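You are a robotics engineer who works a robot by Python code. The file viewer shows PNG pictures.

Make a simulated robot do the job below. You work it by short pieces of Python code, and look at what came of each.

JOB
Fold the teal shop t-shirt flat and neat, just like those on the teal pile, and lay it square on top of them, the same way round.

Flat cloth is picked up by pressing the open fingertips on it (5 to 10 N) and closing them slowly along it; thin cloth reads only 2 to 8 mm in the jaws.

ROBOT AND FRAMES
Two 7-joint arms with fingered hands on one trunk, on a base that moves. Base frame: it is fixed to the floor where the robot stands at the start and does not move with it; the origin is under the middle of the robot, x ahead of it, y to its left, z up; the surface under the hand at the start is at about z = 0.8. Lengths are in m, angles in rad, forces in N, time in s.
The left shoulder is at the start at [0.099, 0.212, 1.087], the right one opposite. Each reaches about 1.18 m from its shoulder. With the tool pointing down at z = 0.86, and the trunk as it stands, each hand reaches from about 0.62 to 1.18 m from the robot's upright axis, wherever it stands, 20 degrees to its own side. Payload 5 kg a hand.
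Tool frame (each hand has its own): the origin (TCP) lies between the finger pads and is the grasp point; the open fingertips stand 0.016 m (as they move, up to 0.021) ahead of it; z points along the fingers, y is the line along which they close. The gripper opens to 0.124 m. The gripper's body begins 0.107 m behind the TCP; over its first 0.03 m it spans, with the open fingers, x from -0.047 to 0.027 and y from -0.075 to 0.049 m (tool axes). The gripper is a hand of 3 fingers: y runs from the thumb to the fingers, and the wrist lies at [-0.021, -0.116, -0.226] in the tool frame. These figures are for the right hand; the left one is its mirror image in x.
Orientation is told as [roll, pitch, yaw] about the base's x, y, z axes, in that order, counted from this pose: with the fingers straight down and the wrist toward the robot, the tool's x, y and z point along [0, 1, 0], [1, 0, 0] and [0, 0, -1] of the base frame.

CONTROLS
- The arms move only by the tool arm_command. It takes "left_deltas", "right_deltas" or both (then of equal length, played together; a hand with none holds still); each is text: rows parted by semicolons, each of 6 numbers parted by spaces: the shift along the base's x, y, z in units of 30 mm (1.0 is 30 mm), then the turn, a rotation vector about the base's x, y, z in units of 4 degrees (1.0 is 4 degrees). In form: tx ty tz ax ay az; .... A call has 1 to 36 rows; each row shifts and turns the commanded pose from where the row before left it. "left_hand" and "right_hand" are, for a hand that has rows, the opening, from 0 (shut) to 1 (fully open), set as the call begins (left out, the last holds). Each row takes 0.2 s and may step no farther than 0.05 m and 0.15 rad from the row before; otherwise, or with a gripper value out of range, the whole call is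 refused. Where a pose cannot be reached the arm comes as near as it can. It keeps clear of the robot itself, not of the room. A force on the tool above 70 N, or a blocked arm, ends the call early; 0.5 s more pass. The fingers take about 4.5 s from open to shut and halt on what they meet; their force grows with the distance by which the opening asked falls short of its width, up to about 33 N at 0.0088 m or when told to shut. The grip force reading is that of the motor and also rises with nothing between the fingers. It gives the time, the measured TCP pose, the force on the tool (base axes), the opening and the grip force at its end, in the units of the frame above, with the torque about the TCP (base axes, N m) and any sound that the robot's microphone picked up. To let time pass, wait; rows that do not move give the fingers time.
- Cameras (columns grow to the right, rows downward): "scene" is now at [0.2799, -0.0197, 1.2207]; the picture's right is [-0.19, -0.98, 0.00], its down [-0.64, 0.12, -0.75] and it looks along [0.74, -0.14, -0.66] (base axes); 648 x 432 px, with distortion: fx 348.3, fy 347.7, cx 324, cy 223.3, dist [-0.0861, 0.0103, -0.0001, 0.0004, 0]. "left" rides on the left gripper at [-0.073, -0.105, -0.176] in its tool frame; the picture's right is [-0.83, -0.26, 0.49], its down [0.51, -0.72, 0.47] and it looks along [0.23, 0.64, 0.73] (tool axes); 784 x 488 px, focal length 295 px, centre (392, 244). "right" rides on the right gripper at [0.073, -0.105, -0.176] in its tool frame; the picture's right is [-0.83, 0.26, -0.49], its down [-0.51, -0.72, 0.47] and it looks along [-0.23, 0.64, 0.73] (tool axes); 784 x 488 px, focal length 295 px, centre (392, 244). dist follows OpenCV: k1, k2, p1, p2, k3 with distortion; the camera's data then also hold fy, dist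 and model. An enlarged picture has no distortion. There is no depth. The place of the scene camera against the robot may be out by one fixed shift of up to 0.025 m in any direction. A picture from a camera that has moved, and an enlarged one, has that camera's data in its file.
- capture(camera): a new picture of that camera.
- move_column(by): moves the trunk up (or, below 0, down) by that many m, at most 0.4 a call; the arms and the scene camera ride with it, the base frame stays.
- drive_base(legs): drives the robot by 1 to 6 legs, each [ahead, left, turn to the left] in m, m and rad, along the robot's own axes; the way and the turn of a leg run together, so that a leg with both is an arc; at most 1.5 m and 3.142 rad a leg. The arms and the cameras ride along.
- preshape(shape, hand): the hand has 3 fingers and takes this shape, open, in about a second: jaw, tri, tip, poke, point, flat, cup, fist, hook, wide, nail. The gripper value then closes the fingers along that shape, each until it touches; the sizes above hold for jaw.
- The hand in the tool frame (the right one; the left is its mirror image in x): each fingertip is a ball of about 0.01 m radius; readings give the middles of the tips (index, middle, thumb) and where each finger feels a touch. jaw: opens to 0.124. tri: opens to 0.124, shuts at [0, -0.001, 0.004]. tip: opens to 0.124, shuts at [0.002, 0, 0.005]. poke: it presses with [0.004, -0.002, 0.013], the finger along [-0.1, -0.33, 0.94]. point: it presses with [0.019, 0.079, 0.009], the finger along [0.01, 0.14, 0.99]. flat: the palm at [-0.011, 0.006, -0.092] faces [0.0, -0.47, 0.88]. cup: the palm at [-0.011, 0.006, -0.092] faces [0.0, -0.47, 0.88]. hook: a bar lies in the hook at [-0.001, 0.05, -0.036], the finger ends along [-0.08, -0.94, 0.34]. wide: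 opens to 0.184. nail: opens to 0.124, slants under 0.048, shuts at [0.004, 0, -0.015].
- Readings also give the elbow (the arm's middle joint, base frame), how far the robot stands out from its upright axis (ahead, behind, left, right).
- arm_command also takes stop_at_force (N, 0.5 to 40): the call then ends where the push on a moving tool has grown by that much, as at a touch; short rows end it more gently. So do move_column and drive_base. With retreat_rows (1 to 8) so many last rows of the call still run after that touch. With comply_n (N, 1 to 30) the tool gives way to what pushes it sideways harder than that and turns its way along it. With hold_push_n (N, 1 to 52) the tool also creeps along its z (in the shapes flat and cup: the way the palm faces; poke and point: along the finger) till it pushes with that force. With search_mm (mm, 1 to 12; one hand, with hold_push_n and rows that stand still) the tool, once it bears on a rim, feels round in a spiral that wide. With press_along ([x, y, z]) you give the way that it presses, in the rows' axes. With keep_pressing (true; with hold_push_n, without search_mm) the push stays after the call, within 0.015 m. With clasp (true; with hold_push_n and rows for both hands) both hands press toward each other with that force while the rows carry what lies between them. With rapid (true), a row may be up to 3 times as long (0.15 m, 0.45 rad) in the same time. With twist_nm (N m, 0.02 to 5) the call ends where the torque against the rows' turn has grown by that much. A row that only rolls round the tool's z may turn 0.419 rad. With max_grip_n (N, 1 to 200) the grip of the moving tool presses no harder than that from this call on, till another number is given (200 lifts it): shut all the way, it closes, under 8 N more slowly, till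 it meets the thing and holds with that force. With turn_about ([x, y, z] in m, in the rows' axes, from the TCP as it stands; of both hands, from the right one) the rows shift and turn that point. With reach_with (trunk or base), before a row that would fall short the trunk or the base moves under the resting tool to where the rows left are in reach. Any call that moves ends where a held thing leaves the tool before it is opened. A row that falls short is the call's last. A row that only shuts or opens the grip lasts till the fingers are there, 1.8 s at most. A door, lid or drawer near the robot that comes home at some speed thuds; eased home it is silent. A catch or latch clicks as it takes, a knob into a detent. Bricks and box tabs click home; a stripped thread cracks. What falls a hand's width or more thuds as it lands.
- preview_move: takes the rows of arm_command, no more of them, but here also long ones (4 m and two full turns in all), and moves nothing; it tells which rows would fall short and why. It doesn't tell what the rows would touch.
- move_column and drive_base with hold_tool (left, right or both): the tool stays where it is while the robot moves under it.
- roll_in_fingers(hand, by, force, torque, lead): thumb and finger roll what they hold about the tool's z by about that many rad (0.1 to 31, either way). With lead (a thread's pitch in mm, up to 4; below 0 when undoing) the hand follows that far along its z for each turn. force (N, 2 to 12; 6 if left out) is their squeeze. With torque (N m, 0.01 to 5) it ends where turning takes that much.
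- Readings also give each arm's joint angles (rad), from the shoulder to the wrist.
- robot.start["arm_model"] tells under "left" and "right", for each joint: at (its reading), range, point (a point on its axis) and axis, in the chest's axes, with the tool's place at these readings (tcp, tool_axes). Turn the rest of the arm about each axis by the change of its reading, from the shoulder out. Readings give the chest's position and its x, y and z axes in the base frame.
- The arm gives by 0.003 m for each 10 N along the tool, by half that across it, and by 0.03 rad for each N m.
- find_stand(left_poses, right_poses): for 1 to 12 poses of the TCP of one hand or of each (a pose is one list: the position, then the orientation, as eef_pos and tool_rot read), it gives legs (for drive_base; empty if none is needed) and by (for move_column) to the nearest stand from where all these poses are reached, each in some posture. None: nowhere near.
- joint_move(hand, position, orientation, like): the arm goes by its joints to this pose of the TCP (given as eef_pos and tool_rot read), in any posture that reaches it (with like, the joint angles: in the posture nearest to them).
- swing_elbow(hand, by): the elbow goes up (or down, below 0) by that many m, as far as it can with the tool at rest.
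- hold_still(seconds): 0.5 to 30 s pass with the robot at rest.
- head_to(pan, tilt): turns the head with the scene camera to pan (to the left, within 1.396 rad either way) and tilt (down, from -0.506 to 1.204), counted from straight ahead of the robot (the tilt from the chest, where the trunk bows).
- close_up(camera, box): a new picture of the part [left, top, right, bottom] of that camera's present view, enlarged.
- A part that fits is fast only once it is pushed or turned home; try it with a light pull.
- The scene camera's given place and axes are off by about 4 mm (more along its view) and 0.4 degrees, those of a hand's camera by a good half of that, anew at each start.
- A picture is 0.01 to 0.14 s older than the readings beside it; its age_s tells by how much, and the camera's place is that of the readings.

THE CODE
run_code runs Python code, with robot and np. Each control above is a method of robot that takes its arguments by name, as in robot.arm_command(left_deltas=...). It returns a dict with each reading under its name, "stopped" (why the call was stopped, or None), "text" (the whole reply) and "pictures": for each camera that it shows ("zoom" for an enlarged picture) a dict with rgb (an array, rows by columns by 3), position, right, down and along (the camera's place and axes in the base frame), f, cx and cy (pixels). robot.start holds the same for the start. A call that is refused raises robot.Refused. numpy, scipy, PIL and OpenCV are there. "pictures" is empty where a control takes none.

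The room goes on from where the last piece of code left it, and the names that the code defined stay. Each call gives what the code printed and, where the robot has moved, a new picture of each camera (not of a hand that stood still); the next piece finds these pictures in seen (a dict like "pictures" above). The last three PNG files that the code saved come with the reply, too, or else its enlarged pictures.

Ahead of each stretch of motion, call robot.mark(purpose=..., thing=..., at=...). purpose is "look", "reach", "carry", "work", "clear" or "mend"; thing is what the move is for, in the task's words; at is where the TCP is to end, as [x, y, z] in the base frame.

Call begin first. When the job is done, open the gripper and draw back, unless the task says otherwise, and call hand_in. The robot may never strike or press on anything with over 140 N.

Request:
begin()

```text
The code runs in /workdir/runs/start0.
time: 0.0
left_eef_pos: [0.8255, 0.1592, 1.0912]
left_tool_rot: [0.003, 0.005, 0.005]
left_wrist_force: [0.0, 0.0, 0.0]
left_wrist_torque: [0.0, 0.0, 0.0]
left_grip_width: 0.1236
left_grasp_force: 0.1
left_shape: jaw
left_fingertips: [[-0.0088, 0.0709, 0.0039], [0.0166, 0.0709, 0.0045], [-0.0009, -0.0725, 0.0022]]
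left_joint angles: [2.194, 0.695, -1.058, 1.723, 1.096, -1.7, 0.869]
left_elbow: [0.486, 0.494, 1.1022]
right_eef_pos: [0.6757, -0.4086, 1.0111]
right_tool_rot: [0.0, 0.003, 0.002]
right_wrist_force: [0.0, 0.0, 0.0]
right_wrist_torque: [0.0, 0.0, 0.0]
right_grip_width: 0.1236
right_grasp_force: 0.1
right_shape: jaw
right_fingertips: [[0.009, 0.0715, 0.0036], [-0.0152, 0.0717, 0.0051], [0.0003, -0.0719, 0.0026]]
right_joint angles: [0.398, 1.963, 0.346, 2.07, 1.531, -0.956, 0.747]
right_elbow: [0.1769, -0.649, 1.269]
trunk travel left (down, up): [-0.276, 0.288]
robot x, y, heading: [-0.0015, -0.0007, 0.004]
stands out: [0.92, 0.3, 0.59, 0.74]
chest position: [0.0826, 0.0, 1.0989]
chest axes: [[0.8078, 0.0, -0.5895], [-0.0001, 1.0, 0.0], [0.5895, 0.0, 0.8078]]
head pan, tilt: [-0.19, 0.716]
at 0 s; pictures: scene, right, left
```

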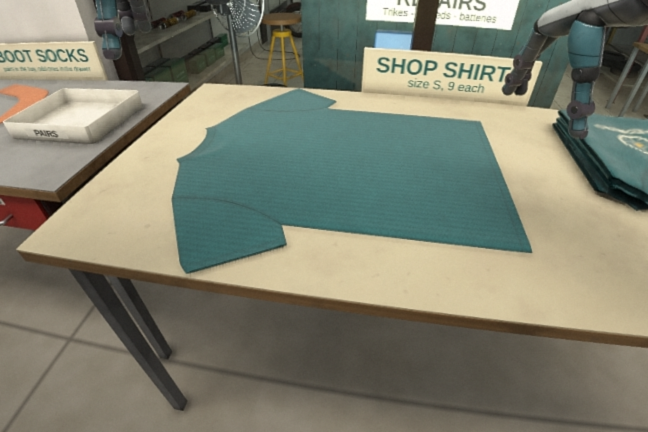

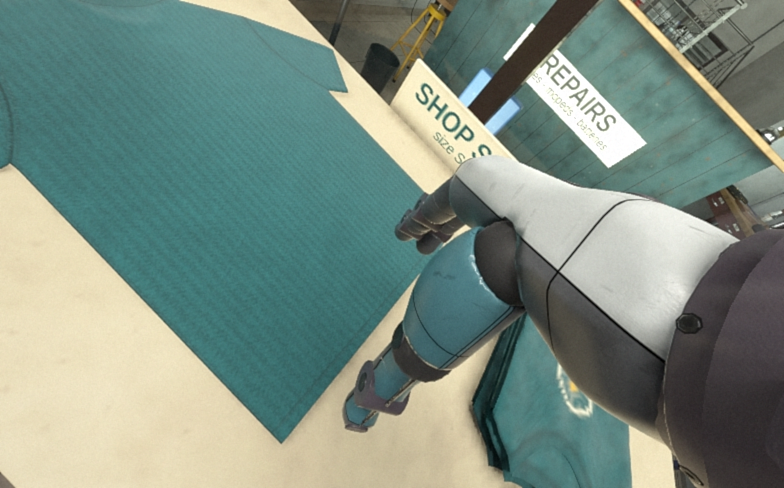

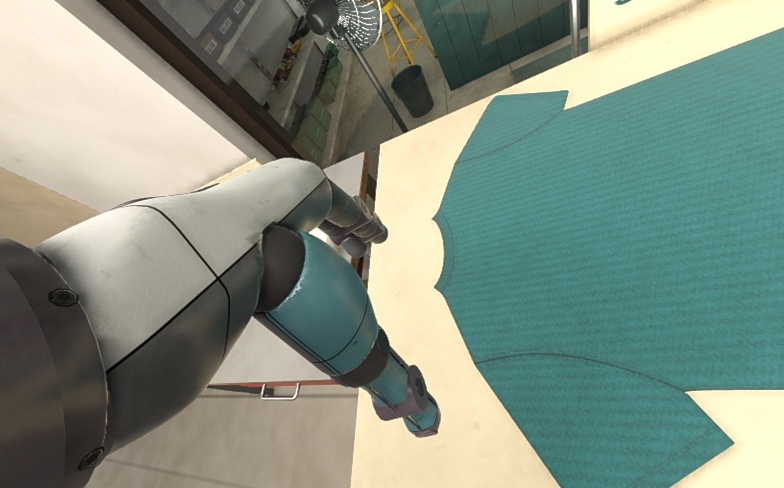

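```python
import json
print(robot.start.keys())
for k,v in robot.start['pictures'].items():
    print(k,{a:(b if a!='rgb' else b.shape) for a,b in v.items()})
print(robot.start['arm_model'])
from PIL import Image
r=robot.close_up(camera='scene',box=[486,80,648,230])
print(r['text'])
r=robot.close_up(camera='right',box=[430,290,730,488])
```

```text
dict_keys(['stopped', 'text', 'time', 'left_eef_pos', 'left_tool_rot', 'left_wrist_force', 'left_wrist_torque', 'left_grip_width', 'left_grasp_force', 'left_shape', 'left_fingertips', 'left_joint angles', 'left_elbow', 'right_eef_pos', 'right_tool_rot', 'right_wrist_force', 'right_wrist_torque', 'right_grip_width', 'right_grasp_force', 'right_shape', 'right_fingertips', 'right_joint angles', 'right_elbow', 'trunk travel left (down, up)', 'robot x, y, heading', 'stands out', 'chest position', 'chest axes', 'head pan, tilt', 'pictures', 'arm_model'])
scene {'position': array([ 0.2799, -0.0197,  1.2207]), 'right': array([-0.1886, -0.982 ,  0.    ]), 'down': array([-0.6442,  0.1237, -0.7548]), 'along': array([ 0.7412, -0.1424, -0.656 ]), 'f': 348.3, 'cx': 324.0, 'cy': 223.3, 'fy': 347.7, 'dist': array([-0.0861,  0.0103, -0.0001,  0.0004,  0.    ]), 'model': 'radial', 'age_s': 0.019, 'rgb': (432, 648, 3)}
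right {'position': array([ 0.5713, -0.3367,  1.1871]), 'right': array([ 0.2657, -0.8302,  0.49  ]), 'down': array([-0.7229, -0.5079, -0.4686]), 'along': array([ 0.6379, -0.2297, -0.735 ]), 'f': 294.9, 'cx': 392.0, 'cy': 244.0, 'age_s': 0.042, 'rgb': (488, 784, 3)}
left {'position': array([0.7228, 0.0847, 1.2674]), 'right': array([-0.2597, -0.8293, -0.4949]), 'down': array([-0.7274,  0.505 , -0.4646]), 'along': array([ 0.6352,  0.2394, -0.7344]), 'f': 294.9, 'cx': 392.0, 'cy': 244.0, 'age_s': 0.031, 'rgb': (488, 784, 3)}
{'left': {'at': [2.1937, 0.69534, -1.05715, 1.72194, 1.09589, -1.70013, 0.86987], 'range': [[-1.15192, 2.96706], [-0.40143, 2.56563], [-2.56563, 2.56563], [0.03491, 2.51327], [-2.86234, 2.86234], [-2.00713, 2.00713], [-3.00197, 3.00197]], 'point': [[0.02, 0.1279, 0.0], [0.02, 0.2117, 0.0], [0.1095, 0.3037, 0.0643], [0.3243, 0.4942, 0.2403], [0.3574, 0.4063, 0.3518], [0.3786, 0.1788, 0.5467], [0.4312, 0.1792, 0.5304]], 'axis': [[0.0, -1.0, 0.0], [-0.5834, 0.0, 0.8122], [-0.6236, -0.6407, -0.4479], [0.7638, -0.3773, -0.5237], [-0.0708, 0.7576, -0.6489], [-0.2213, -0.6463, -0.7303], [-0.9554, -0.0066, 0.2953]], 'slides': [False, False, False, False, False, False, False], 'tcp': [0.6046, 0.159, 0.4316], 'tool_axes': [[-0.0068, 1.0, 0.0002], [0.8108, 0.0054, 0.5853], [0.5853, 0.0042, -0.8108]]}, 'right': {'at': [0.39724, 1.96419, 0.34645, 2.06979, 1.53065, -0.95731, 0.74665], 'range': [[-1.15192, 2.96706], [-0.40143, 2.56563], [-2.56563, 2.56563], [0.03491, 2.51327], [-2.86234, 2.86234], [-2.00713, 2.00713], [-3.00197, 3.00197]], 'point': [[0.02, -0.128, 0.0], [0.02, -0.2117, 0.0], [-0.0013, -0.3443, 0.0507], [-0.0241, -0.6489, 0.1925], [0.0866, -0.5972, 0.272], [0.3046, -0.4301, 0.3934], [0.3572, -0.4301, 0.3772]], 'axis': [[0.0, -1.0, 0.0], [-0.9222, 0.0, -0.3868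], [-0.1483, -0.9236, 0.3534], [-0.6492, 0.3605, 0.6698], [0.726, 0.5563, 0.4042], [0.2007, -0.7336, 0.6492], [0.9558, 0.0012, -0.2941]], 'slides': [False, False, False, False, False, False, False], 'tcp': [0.5306, -0.4085, 0.2786], 'tool_axes': [[-0.0013, 1.0, -0.0001], [0.8101, 0.0011, 0.5864], [0.5864, 0.0007, -0.8101]]}}
2.64 times; it has an f, cx and cy of its own
at 0 s; pictures: 002_zoom.png, 003_zoom.png
```

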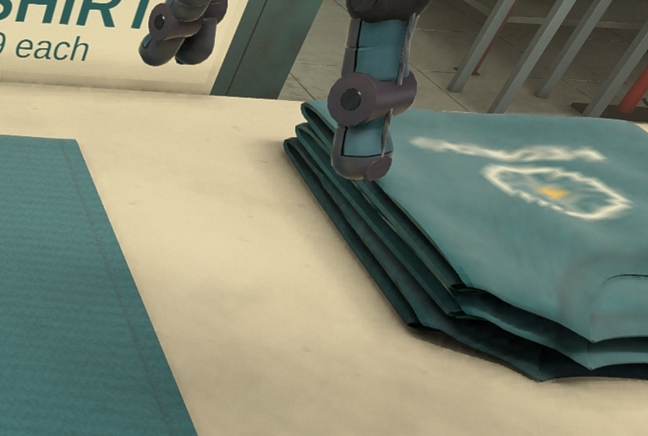

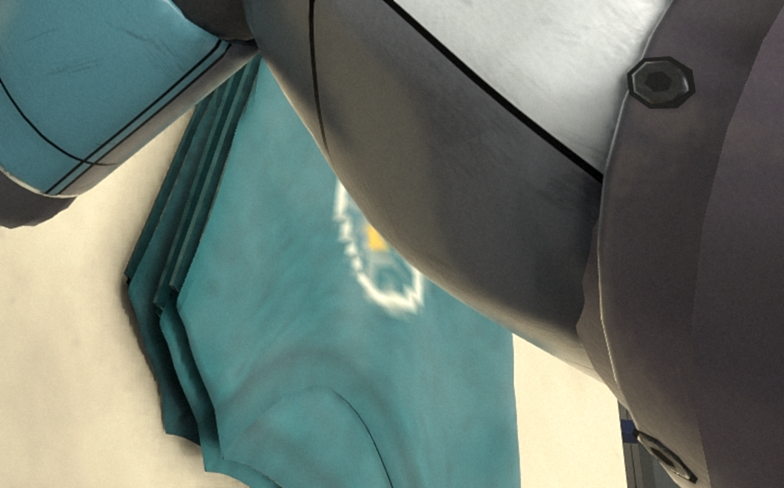

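```python
S0=robot.start['pictures']
robot.mark(purpose='look',thing='teal pile',at=[0.6757,-0.4086,1.0111])
r=robot.head_to(pan=-0.75,tilt=0.70)
print(r['text'])
print(r['pictures'].keys())
```

```text
time: 1.4
left_eef_pos: [0.8255, 0.1592, 1.0912]
left_tool_rot: [0.003, 0.005, 0.005]
left_wrist_force: [0.0, 0.0, 0.1]
left_wrist_torque: [0.0, 0.02, 0.0]
left_grip_width: 0.1236
left_grasp_force: 0.1
left_shape: jaw
left_fingertips: [[-0.0088, 0.0709, 0.0039], [0.0166, 0.0709, 0.0045], [-0.0009, -0.0725, 0.0022]]
left_joint angles: [2.194, 0.695, -1.058, 1.723, 1.096, -1.7, 0.869]
left_elbow: [0.486, 0.494, 1.1022]
right_eef_pos: [0.6757, -0.4086, 1.0111]
right_tool_rot: [0.0, 0.003, 0.002]
right_wrist_force: [0.0, -0.1, 0.1]
right_wrist_torque: [0.01, 0.02, 0.01]
right_grip_width: 0.1236
right_grasp_force: 0.0
right_shape: jaw
right_fingertips: [[0.009, 0.0715, 0.0036], [-0.0152, 0.0717, 0.0051], [0.0003, -0.0719, 0.0026]]
right_joint angles: [0.398, 1.963, 0.346, 2.07, 1.531, -0.956, 0.747]
right_elbow: [0.1769, -0.649, 1.269]
trunk travel left (down, up): [-0.276, 0.288]
robot x, y, heading: [-0.0015, -0.0007, 0.004]
stands out: [0.92, 0.3, 0.59, 0.74]
chest position: [0.0826, 0.0, 1.0989]
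chest axes: [[0.8078, 0.0, -0.5895], [-0.0001, 1.0, 0.0], [0.5895, 0.0, 0.8078]]
head pan, tilt: [-0.75, 0.7]
dict_keys([])
at 1 s; pictures: scene
```

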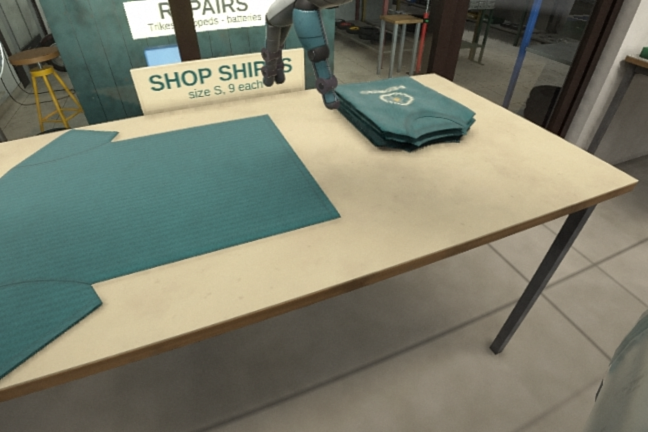

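```python
import cv2
S1=seen['scene']
print({a:b for a,b in S1.items() if a!='rgb'})
z=robot.close_up(camera='scene',box=[325,60,490,170]); Z1=z['pictures']['zoom']
print({a:b for a,b in Z1.items() if a!='rgb'})
def proj(c,P):
    P=np.asarray(P,float); d=P-c['position']
    x=d@c['right']; y=d@c['down']; zz=d@c['along']
    x=x/zz;y=y/zz
    if 'dist' in c and c['dist'] is not None:
        k1,k2,p1,p2,k3=c['dist']; r2=x*x+y*y
        f=1+k1*r2+k2*r2*r2+k3*r2**3
        x,y=x*f+2*p1*x*y+p2*(r2+2*x*x), y*f+p1*(r2+2*y*y)+2*p2*x*y
    u=c['f']*x+c['cx']; v=c.get('fy',c['f'])*y+c['cy']
    u=np.where(zz>0.01,u,-1e4)
    return np.stack([u,v],-1)
def ray(c,uv):
    uv=np.asarray(uv,float).reshape(-1,1,2)
    K=np.array([[c['f'],0,c['cx']],[0,c.get('fy',c['f']),c['cy']],[0,0,1]])
    D=np.array(c['dist'],float) if c.get('dist') is not None else np.zeros(5)
    n=cv2.undistortPointsIter(uv,K,D,None,None,(3,50,1e-9)).reshape(-1,2)
    return n[:,:1]*c['right']+n[:,1:]*c['down']+c['along']
def bp(c,uv,z=0.8):
    d=ray(c,uv); t=(z-c['position'][2])/d[:,2]
    return np.squeeze(c['position']+d*t[:,None])
def tri(obs):
    A=np.zeros((3,3));b=np.zeros(3);L=[]
    for c,uv in obs:
        d=ray(c,uv)[0];d/=np.linalg.norm(d);M=np.eye(3)-np.outer(d,d);A+=M;b+=M@c['position'];L.append((M,c['position']))
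    p=np.linalg.solve(A,b)
    return p,[float(np.linalg.norm(M@(p-o))) for M,o in L]
def top(c,x0=0.4,x1=1.35,y0=-0.95,y1=0.45,z=0.8,s=800,grid=True,step=0.1):
    W=int((y1-y0)*s);H=int((x1-x0)*s)
    Y,X=np.meshgrid(y1-np.arange(W)/s,x1-np.arange(H)/s)
    P=np.stack([X,Y,np.full_like(X,z)],-1)
    uv=proj(c,P).astype(np.float32)
    d=P-c['position'];rr=np.hypot(d@c['right'],d@c['down'])/np.maximum(d@c['along'],1e-6)
    uv[rr>1.9]=-1e4
    im=cv2.remap(np.ascontiguousarray(c['rgb']),uv[...,0],uv[...,1],cv2.INTER_CUBIC)
    if grid:
        ov=im.copy()
        for x in np.arange(np.ceil(x0/step)*step,x1,step):
            v=int(round((x1-x)*s));cv2.line(ov,(0,v),(W,v),(255,0,0),1);cv2.putText(im,'%.2f'%x,(2,v-2),0,0.4,(255,255,0),1);cv2.putText(ov,'%.2f'%x,(2,v-2),0,0.4,(255,255,0),1)
        for y in np.arange(np.ceil(y0/step)*step,y1,step):
            u=int(round((y1-y)*s));cv2.line(ov,(u,0),(u,H),(255,0,0),1);cv2.putText(im,'%.2f'%y,(u+2,12),0,0.4,(255,255,0),1);cv2.putText(ov,'%.2f'%y,(u+2,12),0,0.4,(255,255,0),1)
        im=cv2.addWeighted(im,0.7,ov,0.3,0)
    return im
def save(n,im): Image.fromarray(im).save(n)
print(tri([(S0['scene'],(531,252)),(S0['right'],(281.5,443))]))
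print(tri([(S0['scene'],(286,245)),(S0['left'],(734,443))]))
print(tri([(S0['scene'],(336,101)),(S0['left'],(568,91)),(S0['right'],(333,49))]))
print(tri([(S0['scene'],(328,108)),(S0['left'],(564,109)),(S0['right'],(331,91))]))
print(tri([(S0['scene'],(177,160)),(S0['left'],(434,288))]))
save('t0.png',top(S0['scene']));save('t1.png',top(S1));Image.fromarray(Z1['rgb']).save('z1.png')
```

```text
{'position': array([ 0.2545, -0.0716,  1.2224]), 'right': array([-0.6815, -0.7318,  0.    ]), 'down': array([-0.471 ,  0.4386, -0.7654]), 'along': array([ 0.5601, -0.5216, -0.6436]), 'f': 348.3, 'cx': 324.0, 'cy': 223.3, 'fy': 347.7, 'dist': array([-0.0861,  0.0103, -0.0001,  0.0004,  0.    ]), 'model': 'radial', 'age_s': 0.028}
{'position': array([ 0.2545, -0.0716,  1.2224]), 'right': array([-0.6815, -0.7318,  0.    ]), 'down': array([-0.471 ,  0.4386, -0.7654]), 'along': array([ 0.5601, -0.5216, -0.6436]), 'f': 1302.7, 'cx': -0.7, 'cy': 636.4, 'age_s': 0.028}
(array([ 0.58524451, -0.41148359,  0.83574916]), [0.0005972756894571942, 0.0005972756894571732])
(array([ 0.68135457, -0.02721075,  0.82644403]), [0.008065981742653626, 0.008065981742653635])
(array([ 1.15160541, -0.19290644,  0.88098733]), [0.026844098527302063, 0.02026007410266068, 0.019542610039773818])
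(array([ 1.19028903, -0.19939626,  0.81512466]), [0.020826483389615458, 0.016361060285958674, 0.011093856964841895])
(array([0.9581678 , 0.17224274, 0.8490184 ]), [0.006597089793096041, 0.006597089793096078])
at 1 s; pictures: t0.png, t1.png, z1.png
```

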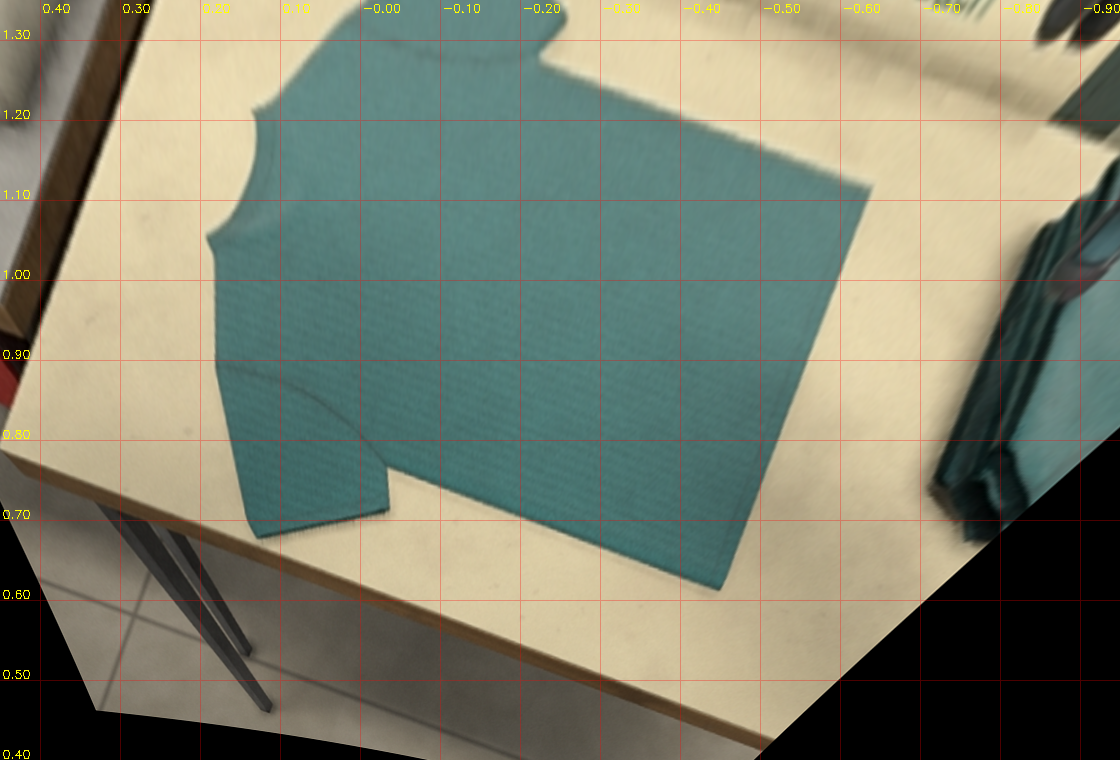

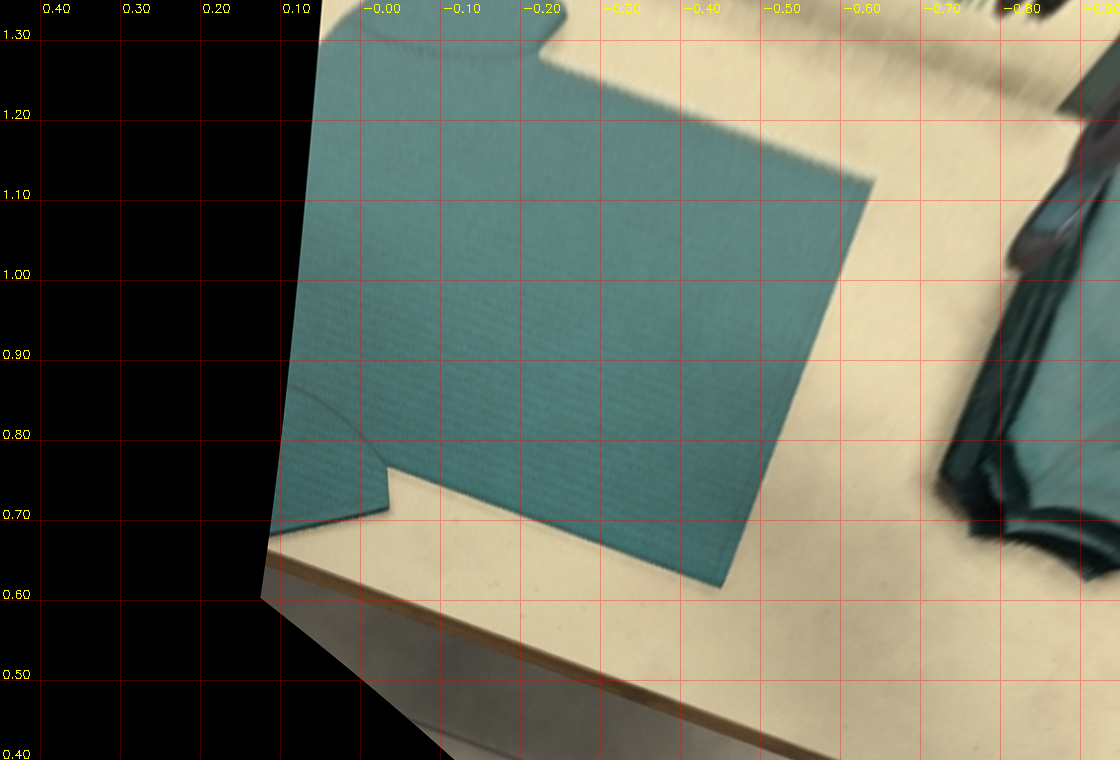

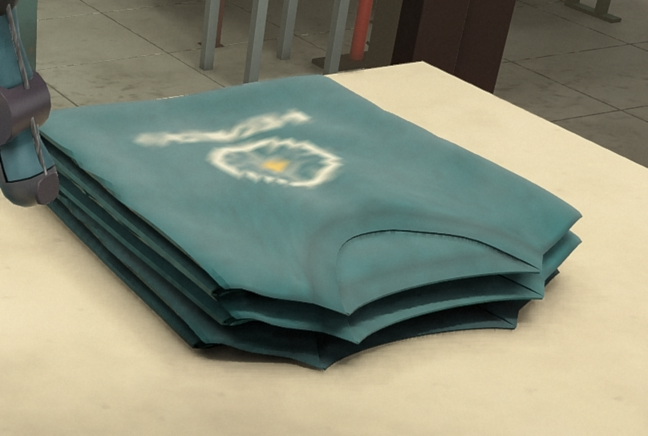

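```python
def crops(c,pts,h=16,k=7):
    out=[]
    for (u,v) in pts:
        M=np.array([[k,0,(h-u)*k],[0,k,(h-v)*k]],float)
        im=cv2.warpAffine(np.ascontiguousarray(c['rgb']),M,(2*h*k,2*h*k),flags=cv2.INTER_CUBIC)
        cv2.drawMarker(im,(h*k,h*k),(255,0,0),cv2.MARKER_CROSS,12,1)
        cv2.putText(im,'%.1f,%.1f'%(u,v),(2,12),0,0.45,(255,0,0),1)
        out.append(im)
    while len(out)%6: out.append(np.zeros_like(out[0]))
    return np.vstack([np.hstack(out[i:i+6]) for i in range(0,len(out),6)])
ps=[(531.5,252),(481,121),(286,245),(282,224),(187,272),(177,160),(206,128),(336,101),(328,108),(298,89),(18,250),(190,84)]
pl=[(734,443),(688,391),(434,288),(433,218),(568,91),(564,109),(496,96),(380,143)]
pr=[(281.5,443),(333,49),(347,91),(331,91),(12,164),(245,17)]
save('c.png',np.vstack([crops(S0['scene'],ps),crops(S0['left'],pl),crops(S0['right'],pr)]))
```

```text
at 1 s; pictures: c.png
```

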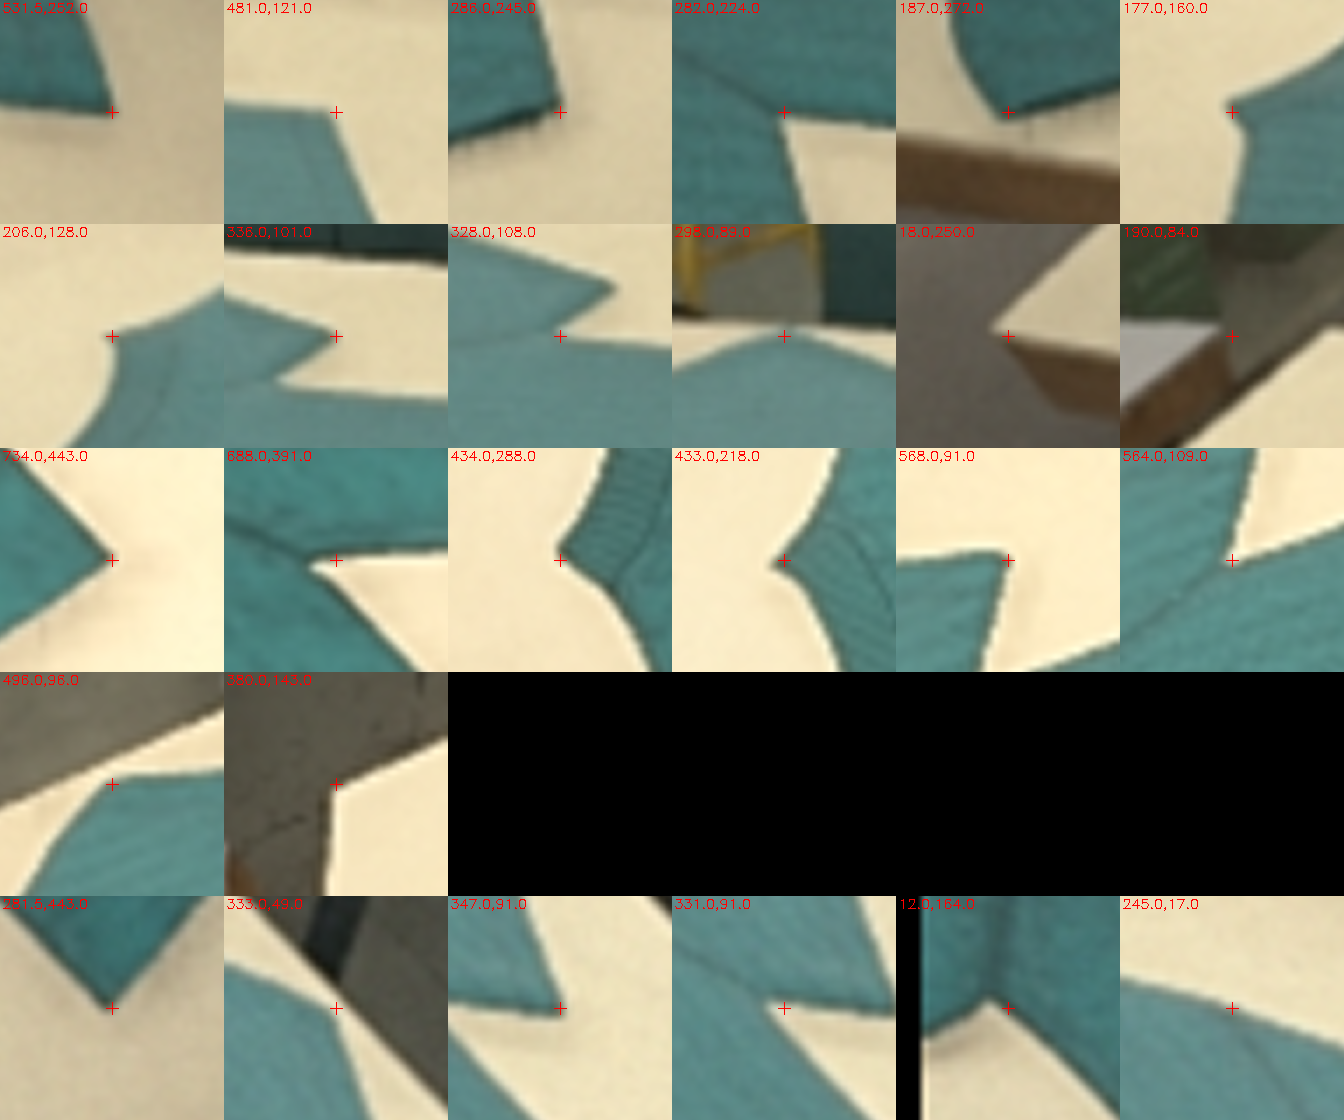

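```python
from scipy.optimize import least_squares
from scipy.spatial.transform import Rotation as Rot
C={'hemN':dict(scene=(531.7,252.7),right=(281.2,443.4)),
'slvN':dict(scene=(286,244),left=(734,443)),
'pitN':dict(scene=(281,224.7),left=(684,391.7),right=(9,162.5)),
'neckN':dict(scene=(176,159),left=(433.5,288)),
'neckF':dict(scene=(206,128),left=(431,218.7)),
'slvF':dict(scene=(336,101),left=(567.7,90),right=(347.7,92.2)),
'pitF':dict(scene=(327,107.6),left=(564,109.5),right=(328,90)),
'topF':dict(scene=(298.5,88),left=(495.5,95.3),right=(333,49.5)),
'tabFL':dict(scene=(203,83),left=(379.6,143.6))}
def adj(c,dp,dr=(0,0,0)):
    c=dict(c);R=Rot.from_rotvec(dr).as_matrix()
    c['position']=c['position']+dp
    for k in('right','down','along'):c[k]=R@c[k]
    return c
names=list(C)
def res(x):
    cams={'scene':adj(S0['scene'],x[0:3],x[3:6]),'left':adj(S0['left'],x[6:9],x[9:12]),'right':adj(S0['right'],x[12:15],x[15:18])}
    r=list(x[0:3]/0.015)+list(x[3:6]/0.005)+list(x[6:9]/0.003)+list(x[9:12]/0.004)+list(x[12:15]/0.003)+list(x[15:18]/0.004)
    for i,n in enumerate(names):
        P=x[19+3*i:22+3*i]
        for k,uv in C[n].items(): r+=list((proj(cams[k],P)-uv)/0.6)
        r.append((P[2]-x[18]-(0 if n.startswith('tab') else 0.004))/0.003)
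    return np.array(r)
x0=np.r_[np.zeros(18),0.83,np.concatenate([bp(S0['scene'],C[n]['scene'],0.83) for n in names])]
sol=least_squares(res,x0);x=sol.x
np.set_printoptions(precision=4,suppress=True,linewidth=150)
print(sol.cost,x[:19]);print(np.sqrt(np.diag(np.linalg.inv(sol.jac.T@sol.jac)))[:19])
for i,n in enumerate(names):print(n,x[19+3*i:22+3*i])
SD=x[0:3].copy();SR=x[3:6].copy();ZT=x[18]
a=top(adj(S0['scene'],SD,SR),z=ZT,x0=0.3,x1=1.4,y0=-1.1,y1=0.5,s=700)
b=top(adj(S1,SD,SR),z=ZT,x0=0.1,x1=1.4,y0=-1.3,y1=0.3,s=700)
save('t0.png',a);save('t1.png',b)
```

```text
7.122014659315473 [-0.007   0.0063 -0.0256 -0.0009  0.0091  0.0064  0.     -0.0006  0.0008 -0.0009 -0.0026 -0.0024  0.0003  0.0003  0.0002  0.0005 -0.0001 -0.0016
  0.7908]
[0.0046 0.0035 0.0034 0.0036 0.0028 0.0029 0.0024 0.0029 0.0025 0.0037 0.0034 0.0029 0.0024 0.0029 0.0025 0.0039 0.003  0.0031 0.0056]
hemN [ 0.5872 -0.4195  0.793 ]
slvN [ 0.678  -0.0272  0.7955]
pitN [ 0.7282 -0.0232  0.7942]
neckN [0.9901 0.1901 0.7954]
neckF [1.1391 0.1358 0.7938]
slvF [ 1.2413 -0.2296  0.796 ]
pitF [ 1.201  -0.1953  0.7951]
topF [ 1.3662 -0.1343  0.7952]
tabFL [1.4947 0.1712 0.7915]
at 1 s; pictures: t0.png, t1.png
```

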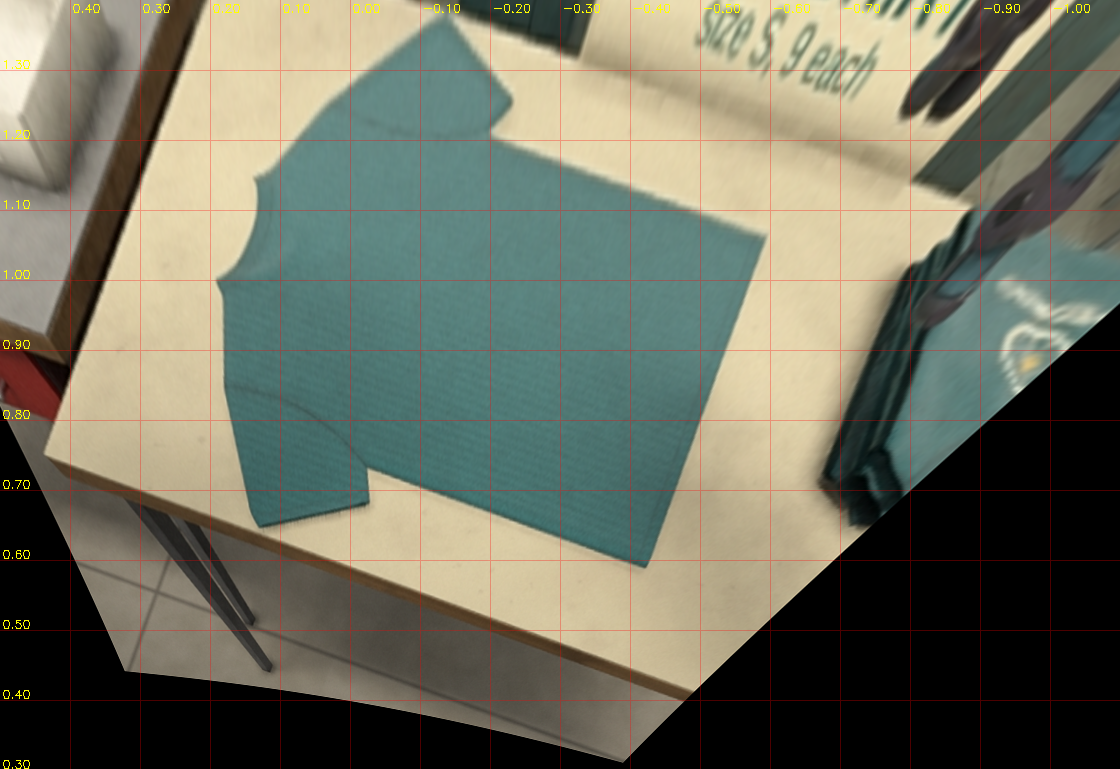

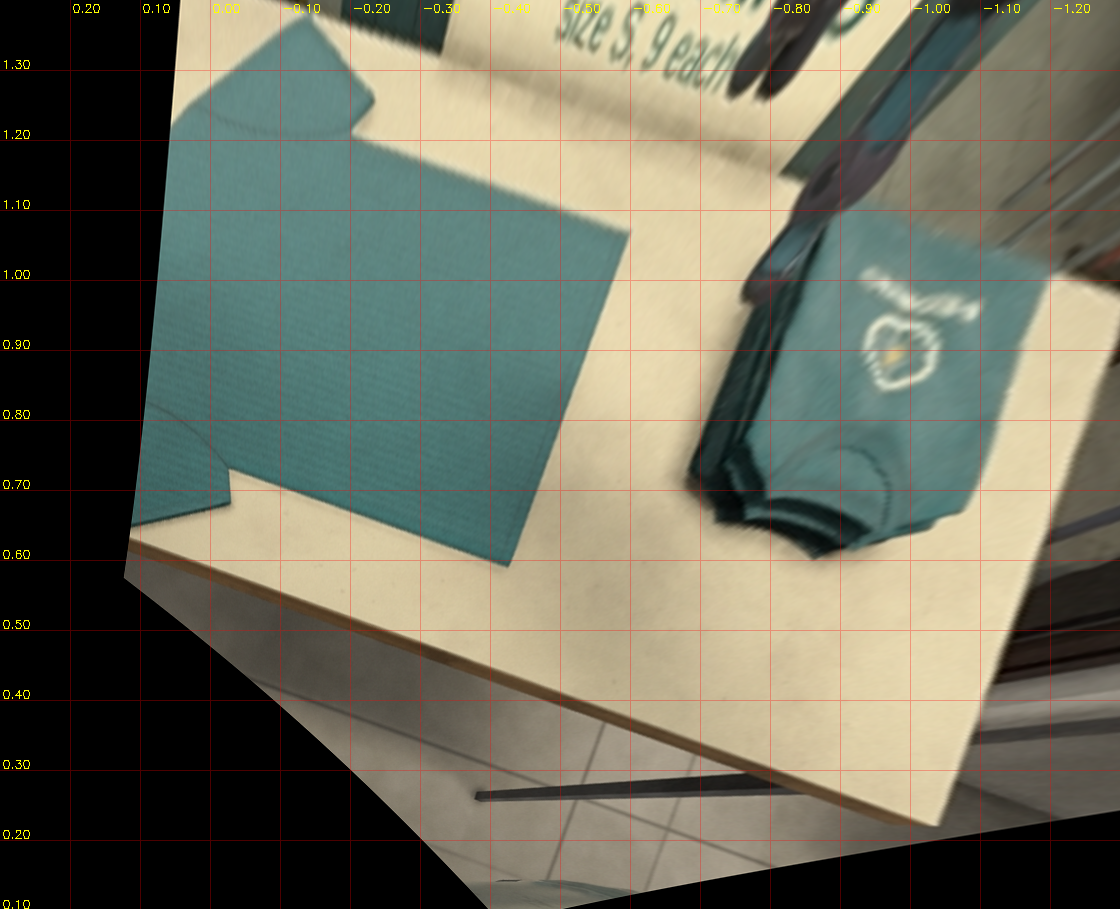

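```python
za=robot.close_up(camera='scene',box=[325,80,433,152])['pictures']['zoom']
zb=robot.close_up(camera='scene',box=[378,88,486,160])['pictures']['zoom']
zc=robot.close_up(camera='right',box=[450,360,650,488])['pictures']['zoom']
def br(im,g=0.6,k=2): 
    im=(255*(im/255.)**g).astype(np.uint8); return cv2.resize(im,None,fx=k,fy=k,interpolation=cv2.INTER_CUBIC)
save('a.png',br(za['rgb']));save('b.png',br(zb['rgb']));save('c.png',br(zc['rgb'],k=1.5))
```

```text
at 1 s; pictures: a.png, b.png, c.png
```

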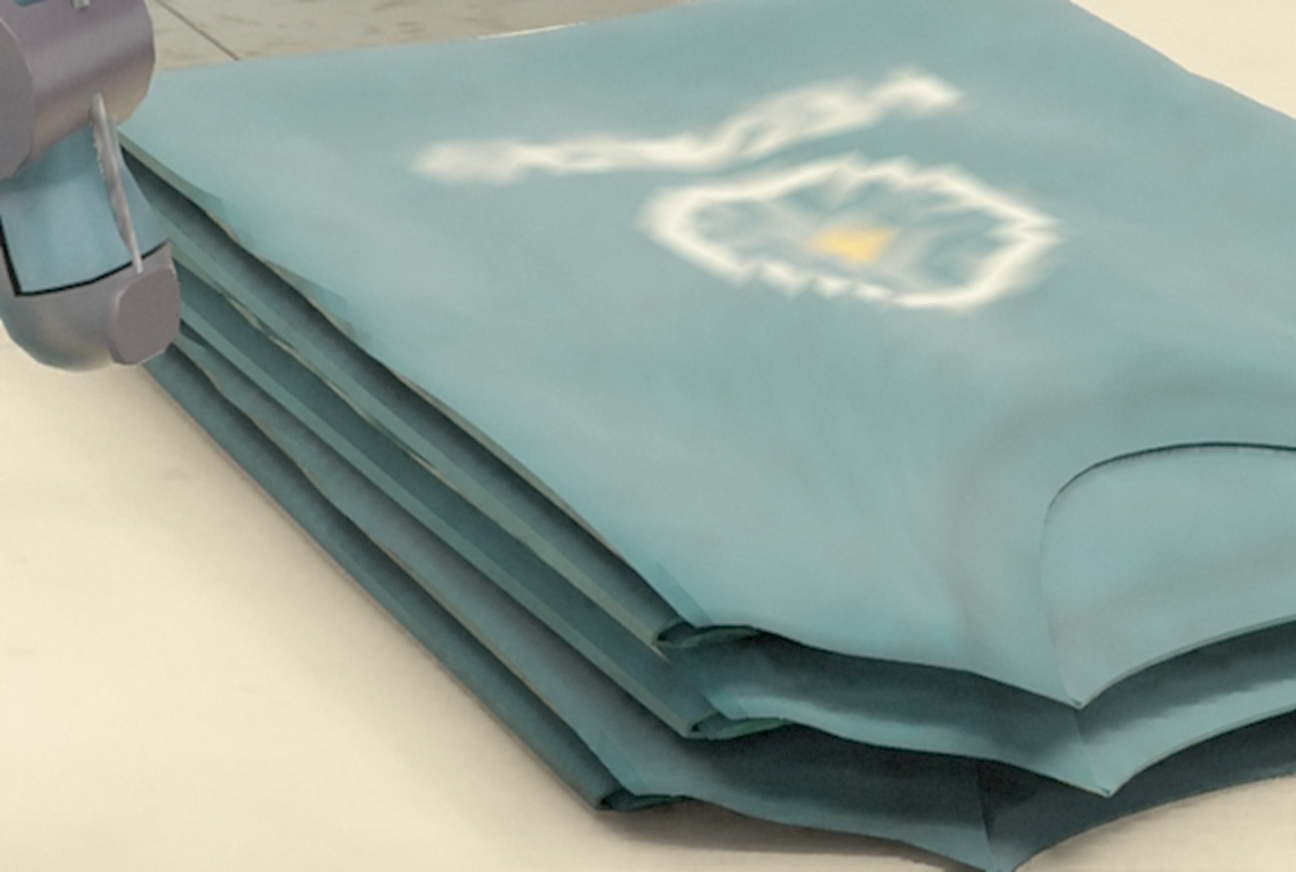

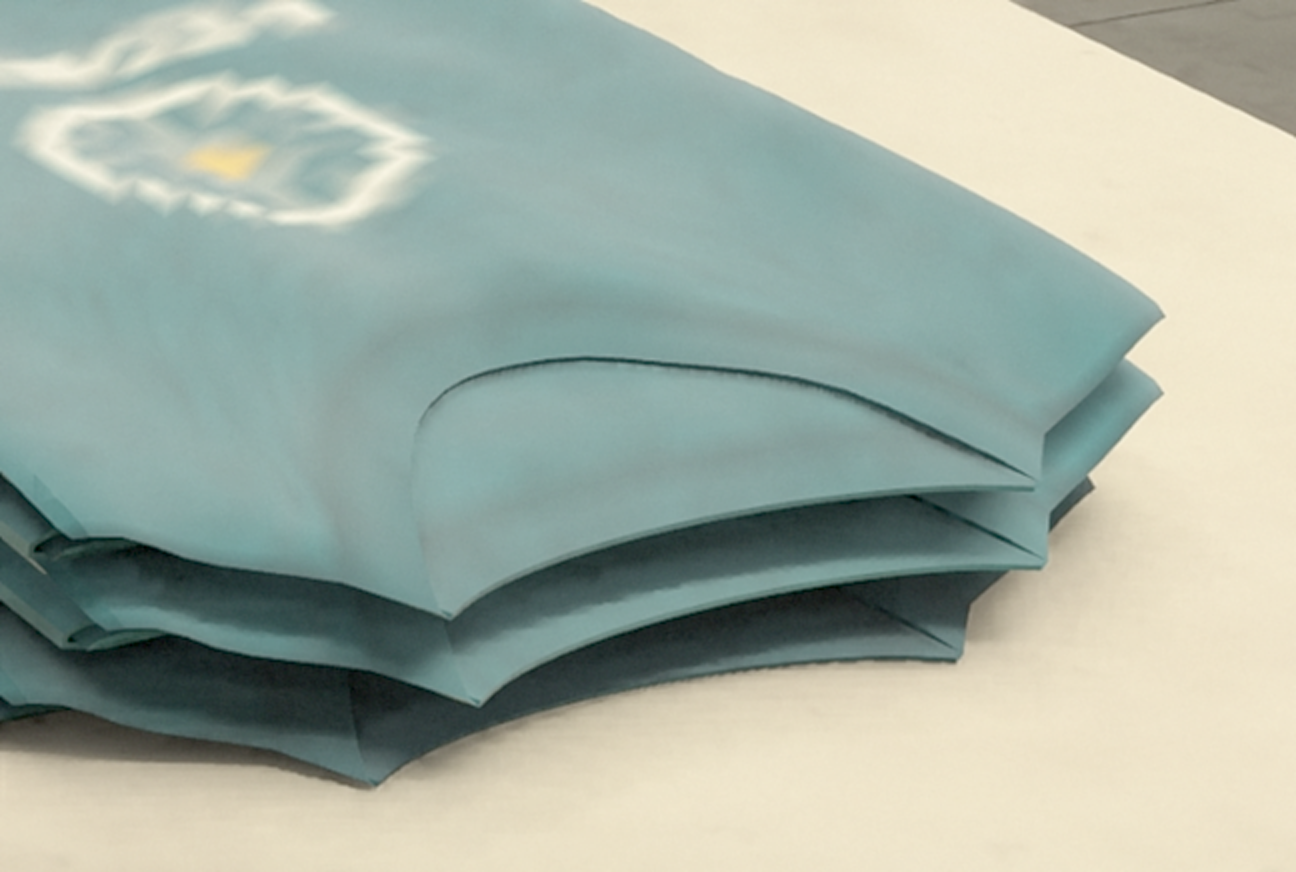

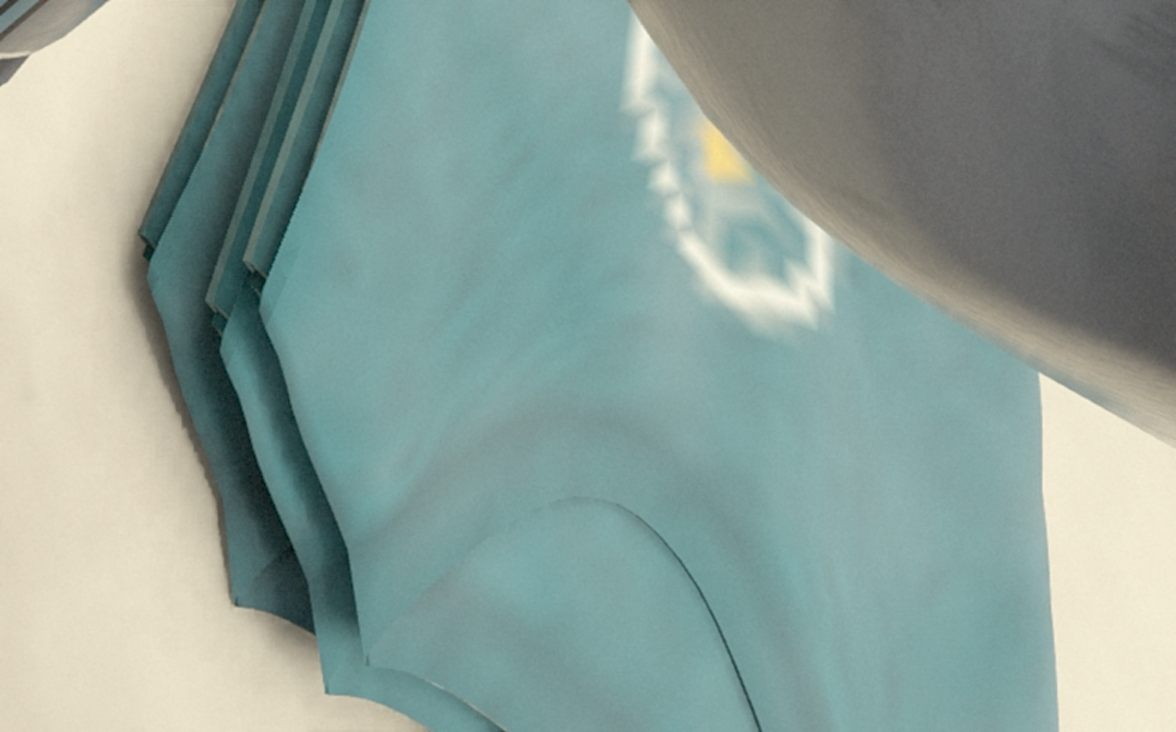

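```python
SD=np.array([-0.006,0.005,-0.0235]); 
def sc(c):  # corrected scene camera (rotation fix kept in camera axes)
    R0=np.array([S0['scene'][k] for k in('right','down','along')]); loc=R0@SR
    R1=np.array([c[k] for k in('right','down','along')])
    return adj(c,x[0:3]+np.array([0,0,0.003]),R1.T@loc)
xfit=x.copy()
def sc(c):
    R0=np.array([S0['scene'][k] for k in('right','down','along')]); loc=R0@SR
    R1=np.array([c[k] for k in('right','down','along')])
    return adj(c,xfit[0:3]+np.array([0,0,0.003]),R1.T@loc)
ZT=0.794
n1=bp(sc(S0['scene']),(15.5,249),ZT); n2=bp(sc(S1),(638,182),ZT)
print(n1,n2,np.degrees(np.arctan2(*( (n1-n2)[[0,1]]))))
A=-np.arctan2(*((n1-n2)[[0,1]]))
U=np.array([np.cos(A),np.sin(A),0]);V=np.array([-np.sin(A),np.cos(A),0]);RT=np.array([U,V,[0,0,1]])
toT=lambda p:np.asarray(p)@RT.T
toB=lambda q:np.asarray(q)@RT
for i,n in enumerate(names):print(n,toT(xfit[19+3*i:22+3*i]))
print('hemF',toT(bp(sc(S0['scene']),(480.5,121),ZT+.003)),'topN',toT(bp(sc(S0['scene']),(186.5,273),ZT+.003)),'table',toT(n1),toT(n2))
zbb=sc(zb);zaa=sc(za)
for nm,pb,pc in [('top neck L',(448,617),(367,665)),('mid neck L',(480,706),(327,694)),('low neck L',(375,785),(236,604)),('top hem',(32,548),(246,265)),('logo',(225,160),(722,152))]:
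    p,e=tri([(zbb,np.array(pb)/2),(zc,np.array(pc)/1.5)]);print(nm,toT(p),e)
p,e=tri([(zaa,np.array((597,805))/2),(zc,np.array((140,236))/1.5)]);print('low hem',toT(p),e)
def topT(c,u0=0.5,u1=1.4,v0=-0.95,v1=0.7,z=None,s=750,step=0.1,grid=True):
    if z is None:z=ZT
    c=dict(c)
    for k in('position','right','down','along'):c[k]=RT@c[k]
    return top(c,u0,u1,v0,v1,z,s,grid,step)
save('a.png',topT(sc(Z1),0.75,1.35,-0.9,-0.3,0.85,1500,0.05))
save('b.png',topT(sc(S0['scene']),z=ZT+.003))
```

```text
[0.7514 0.4377 0.794 ] [ 0.2195 -1.0139  0.794 ] 20.122223901524293
hemN [ 0.6956 -0.1919  0.793 ]
slvN [0.646  0.2077 0.7955]
pitN [0.6917 0.2287 0.7942]
neckN [0.8643 0.5191 0.7954]
neckF [1.0229 0.5194 0.7938]
slvF [1.2445 0.2114 0.796 ]
pitF [1.1949 0.2298 0.7951]
topF [1.3291 0.3439 0.7952]
tabFL [1.3446 0.6749 0.7915]
hemF [ 1.1937 -0.192   0.797 ] topN [0.5604 0.3423 0.797 ] table [0.5549 0.6695 0.794 ] [ 0.5549 -0.8765  0.794 ]
top neck L [ 0.8463 -0.4505  0.834 ] [0.0006914361706839133, 0.0006914361706841158]
mid neck L [ 0.8449 -0.4614  0.813 ] [0.0008592283820043632, 0.0008592283820042963]
low neck L [ 0.8534 -0.4458  0.794 ] [0.0007741268077915165, 0.0007741268077916591]
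top hem [ 0.8949 -0.3827  0.8393] [0.0010001446301426433, 0.0010001446301427968]
logo [ 1.0508 -0.523   0.8431] [0.0012193067886928106, 0.0012193067886926369]
low hem [ 0.905  -0.3802  0.798 ] [0.0007137600698950086, 0.0007137600698951248]
at 1 s; pictures: a.png, b.png
```

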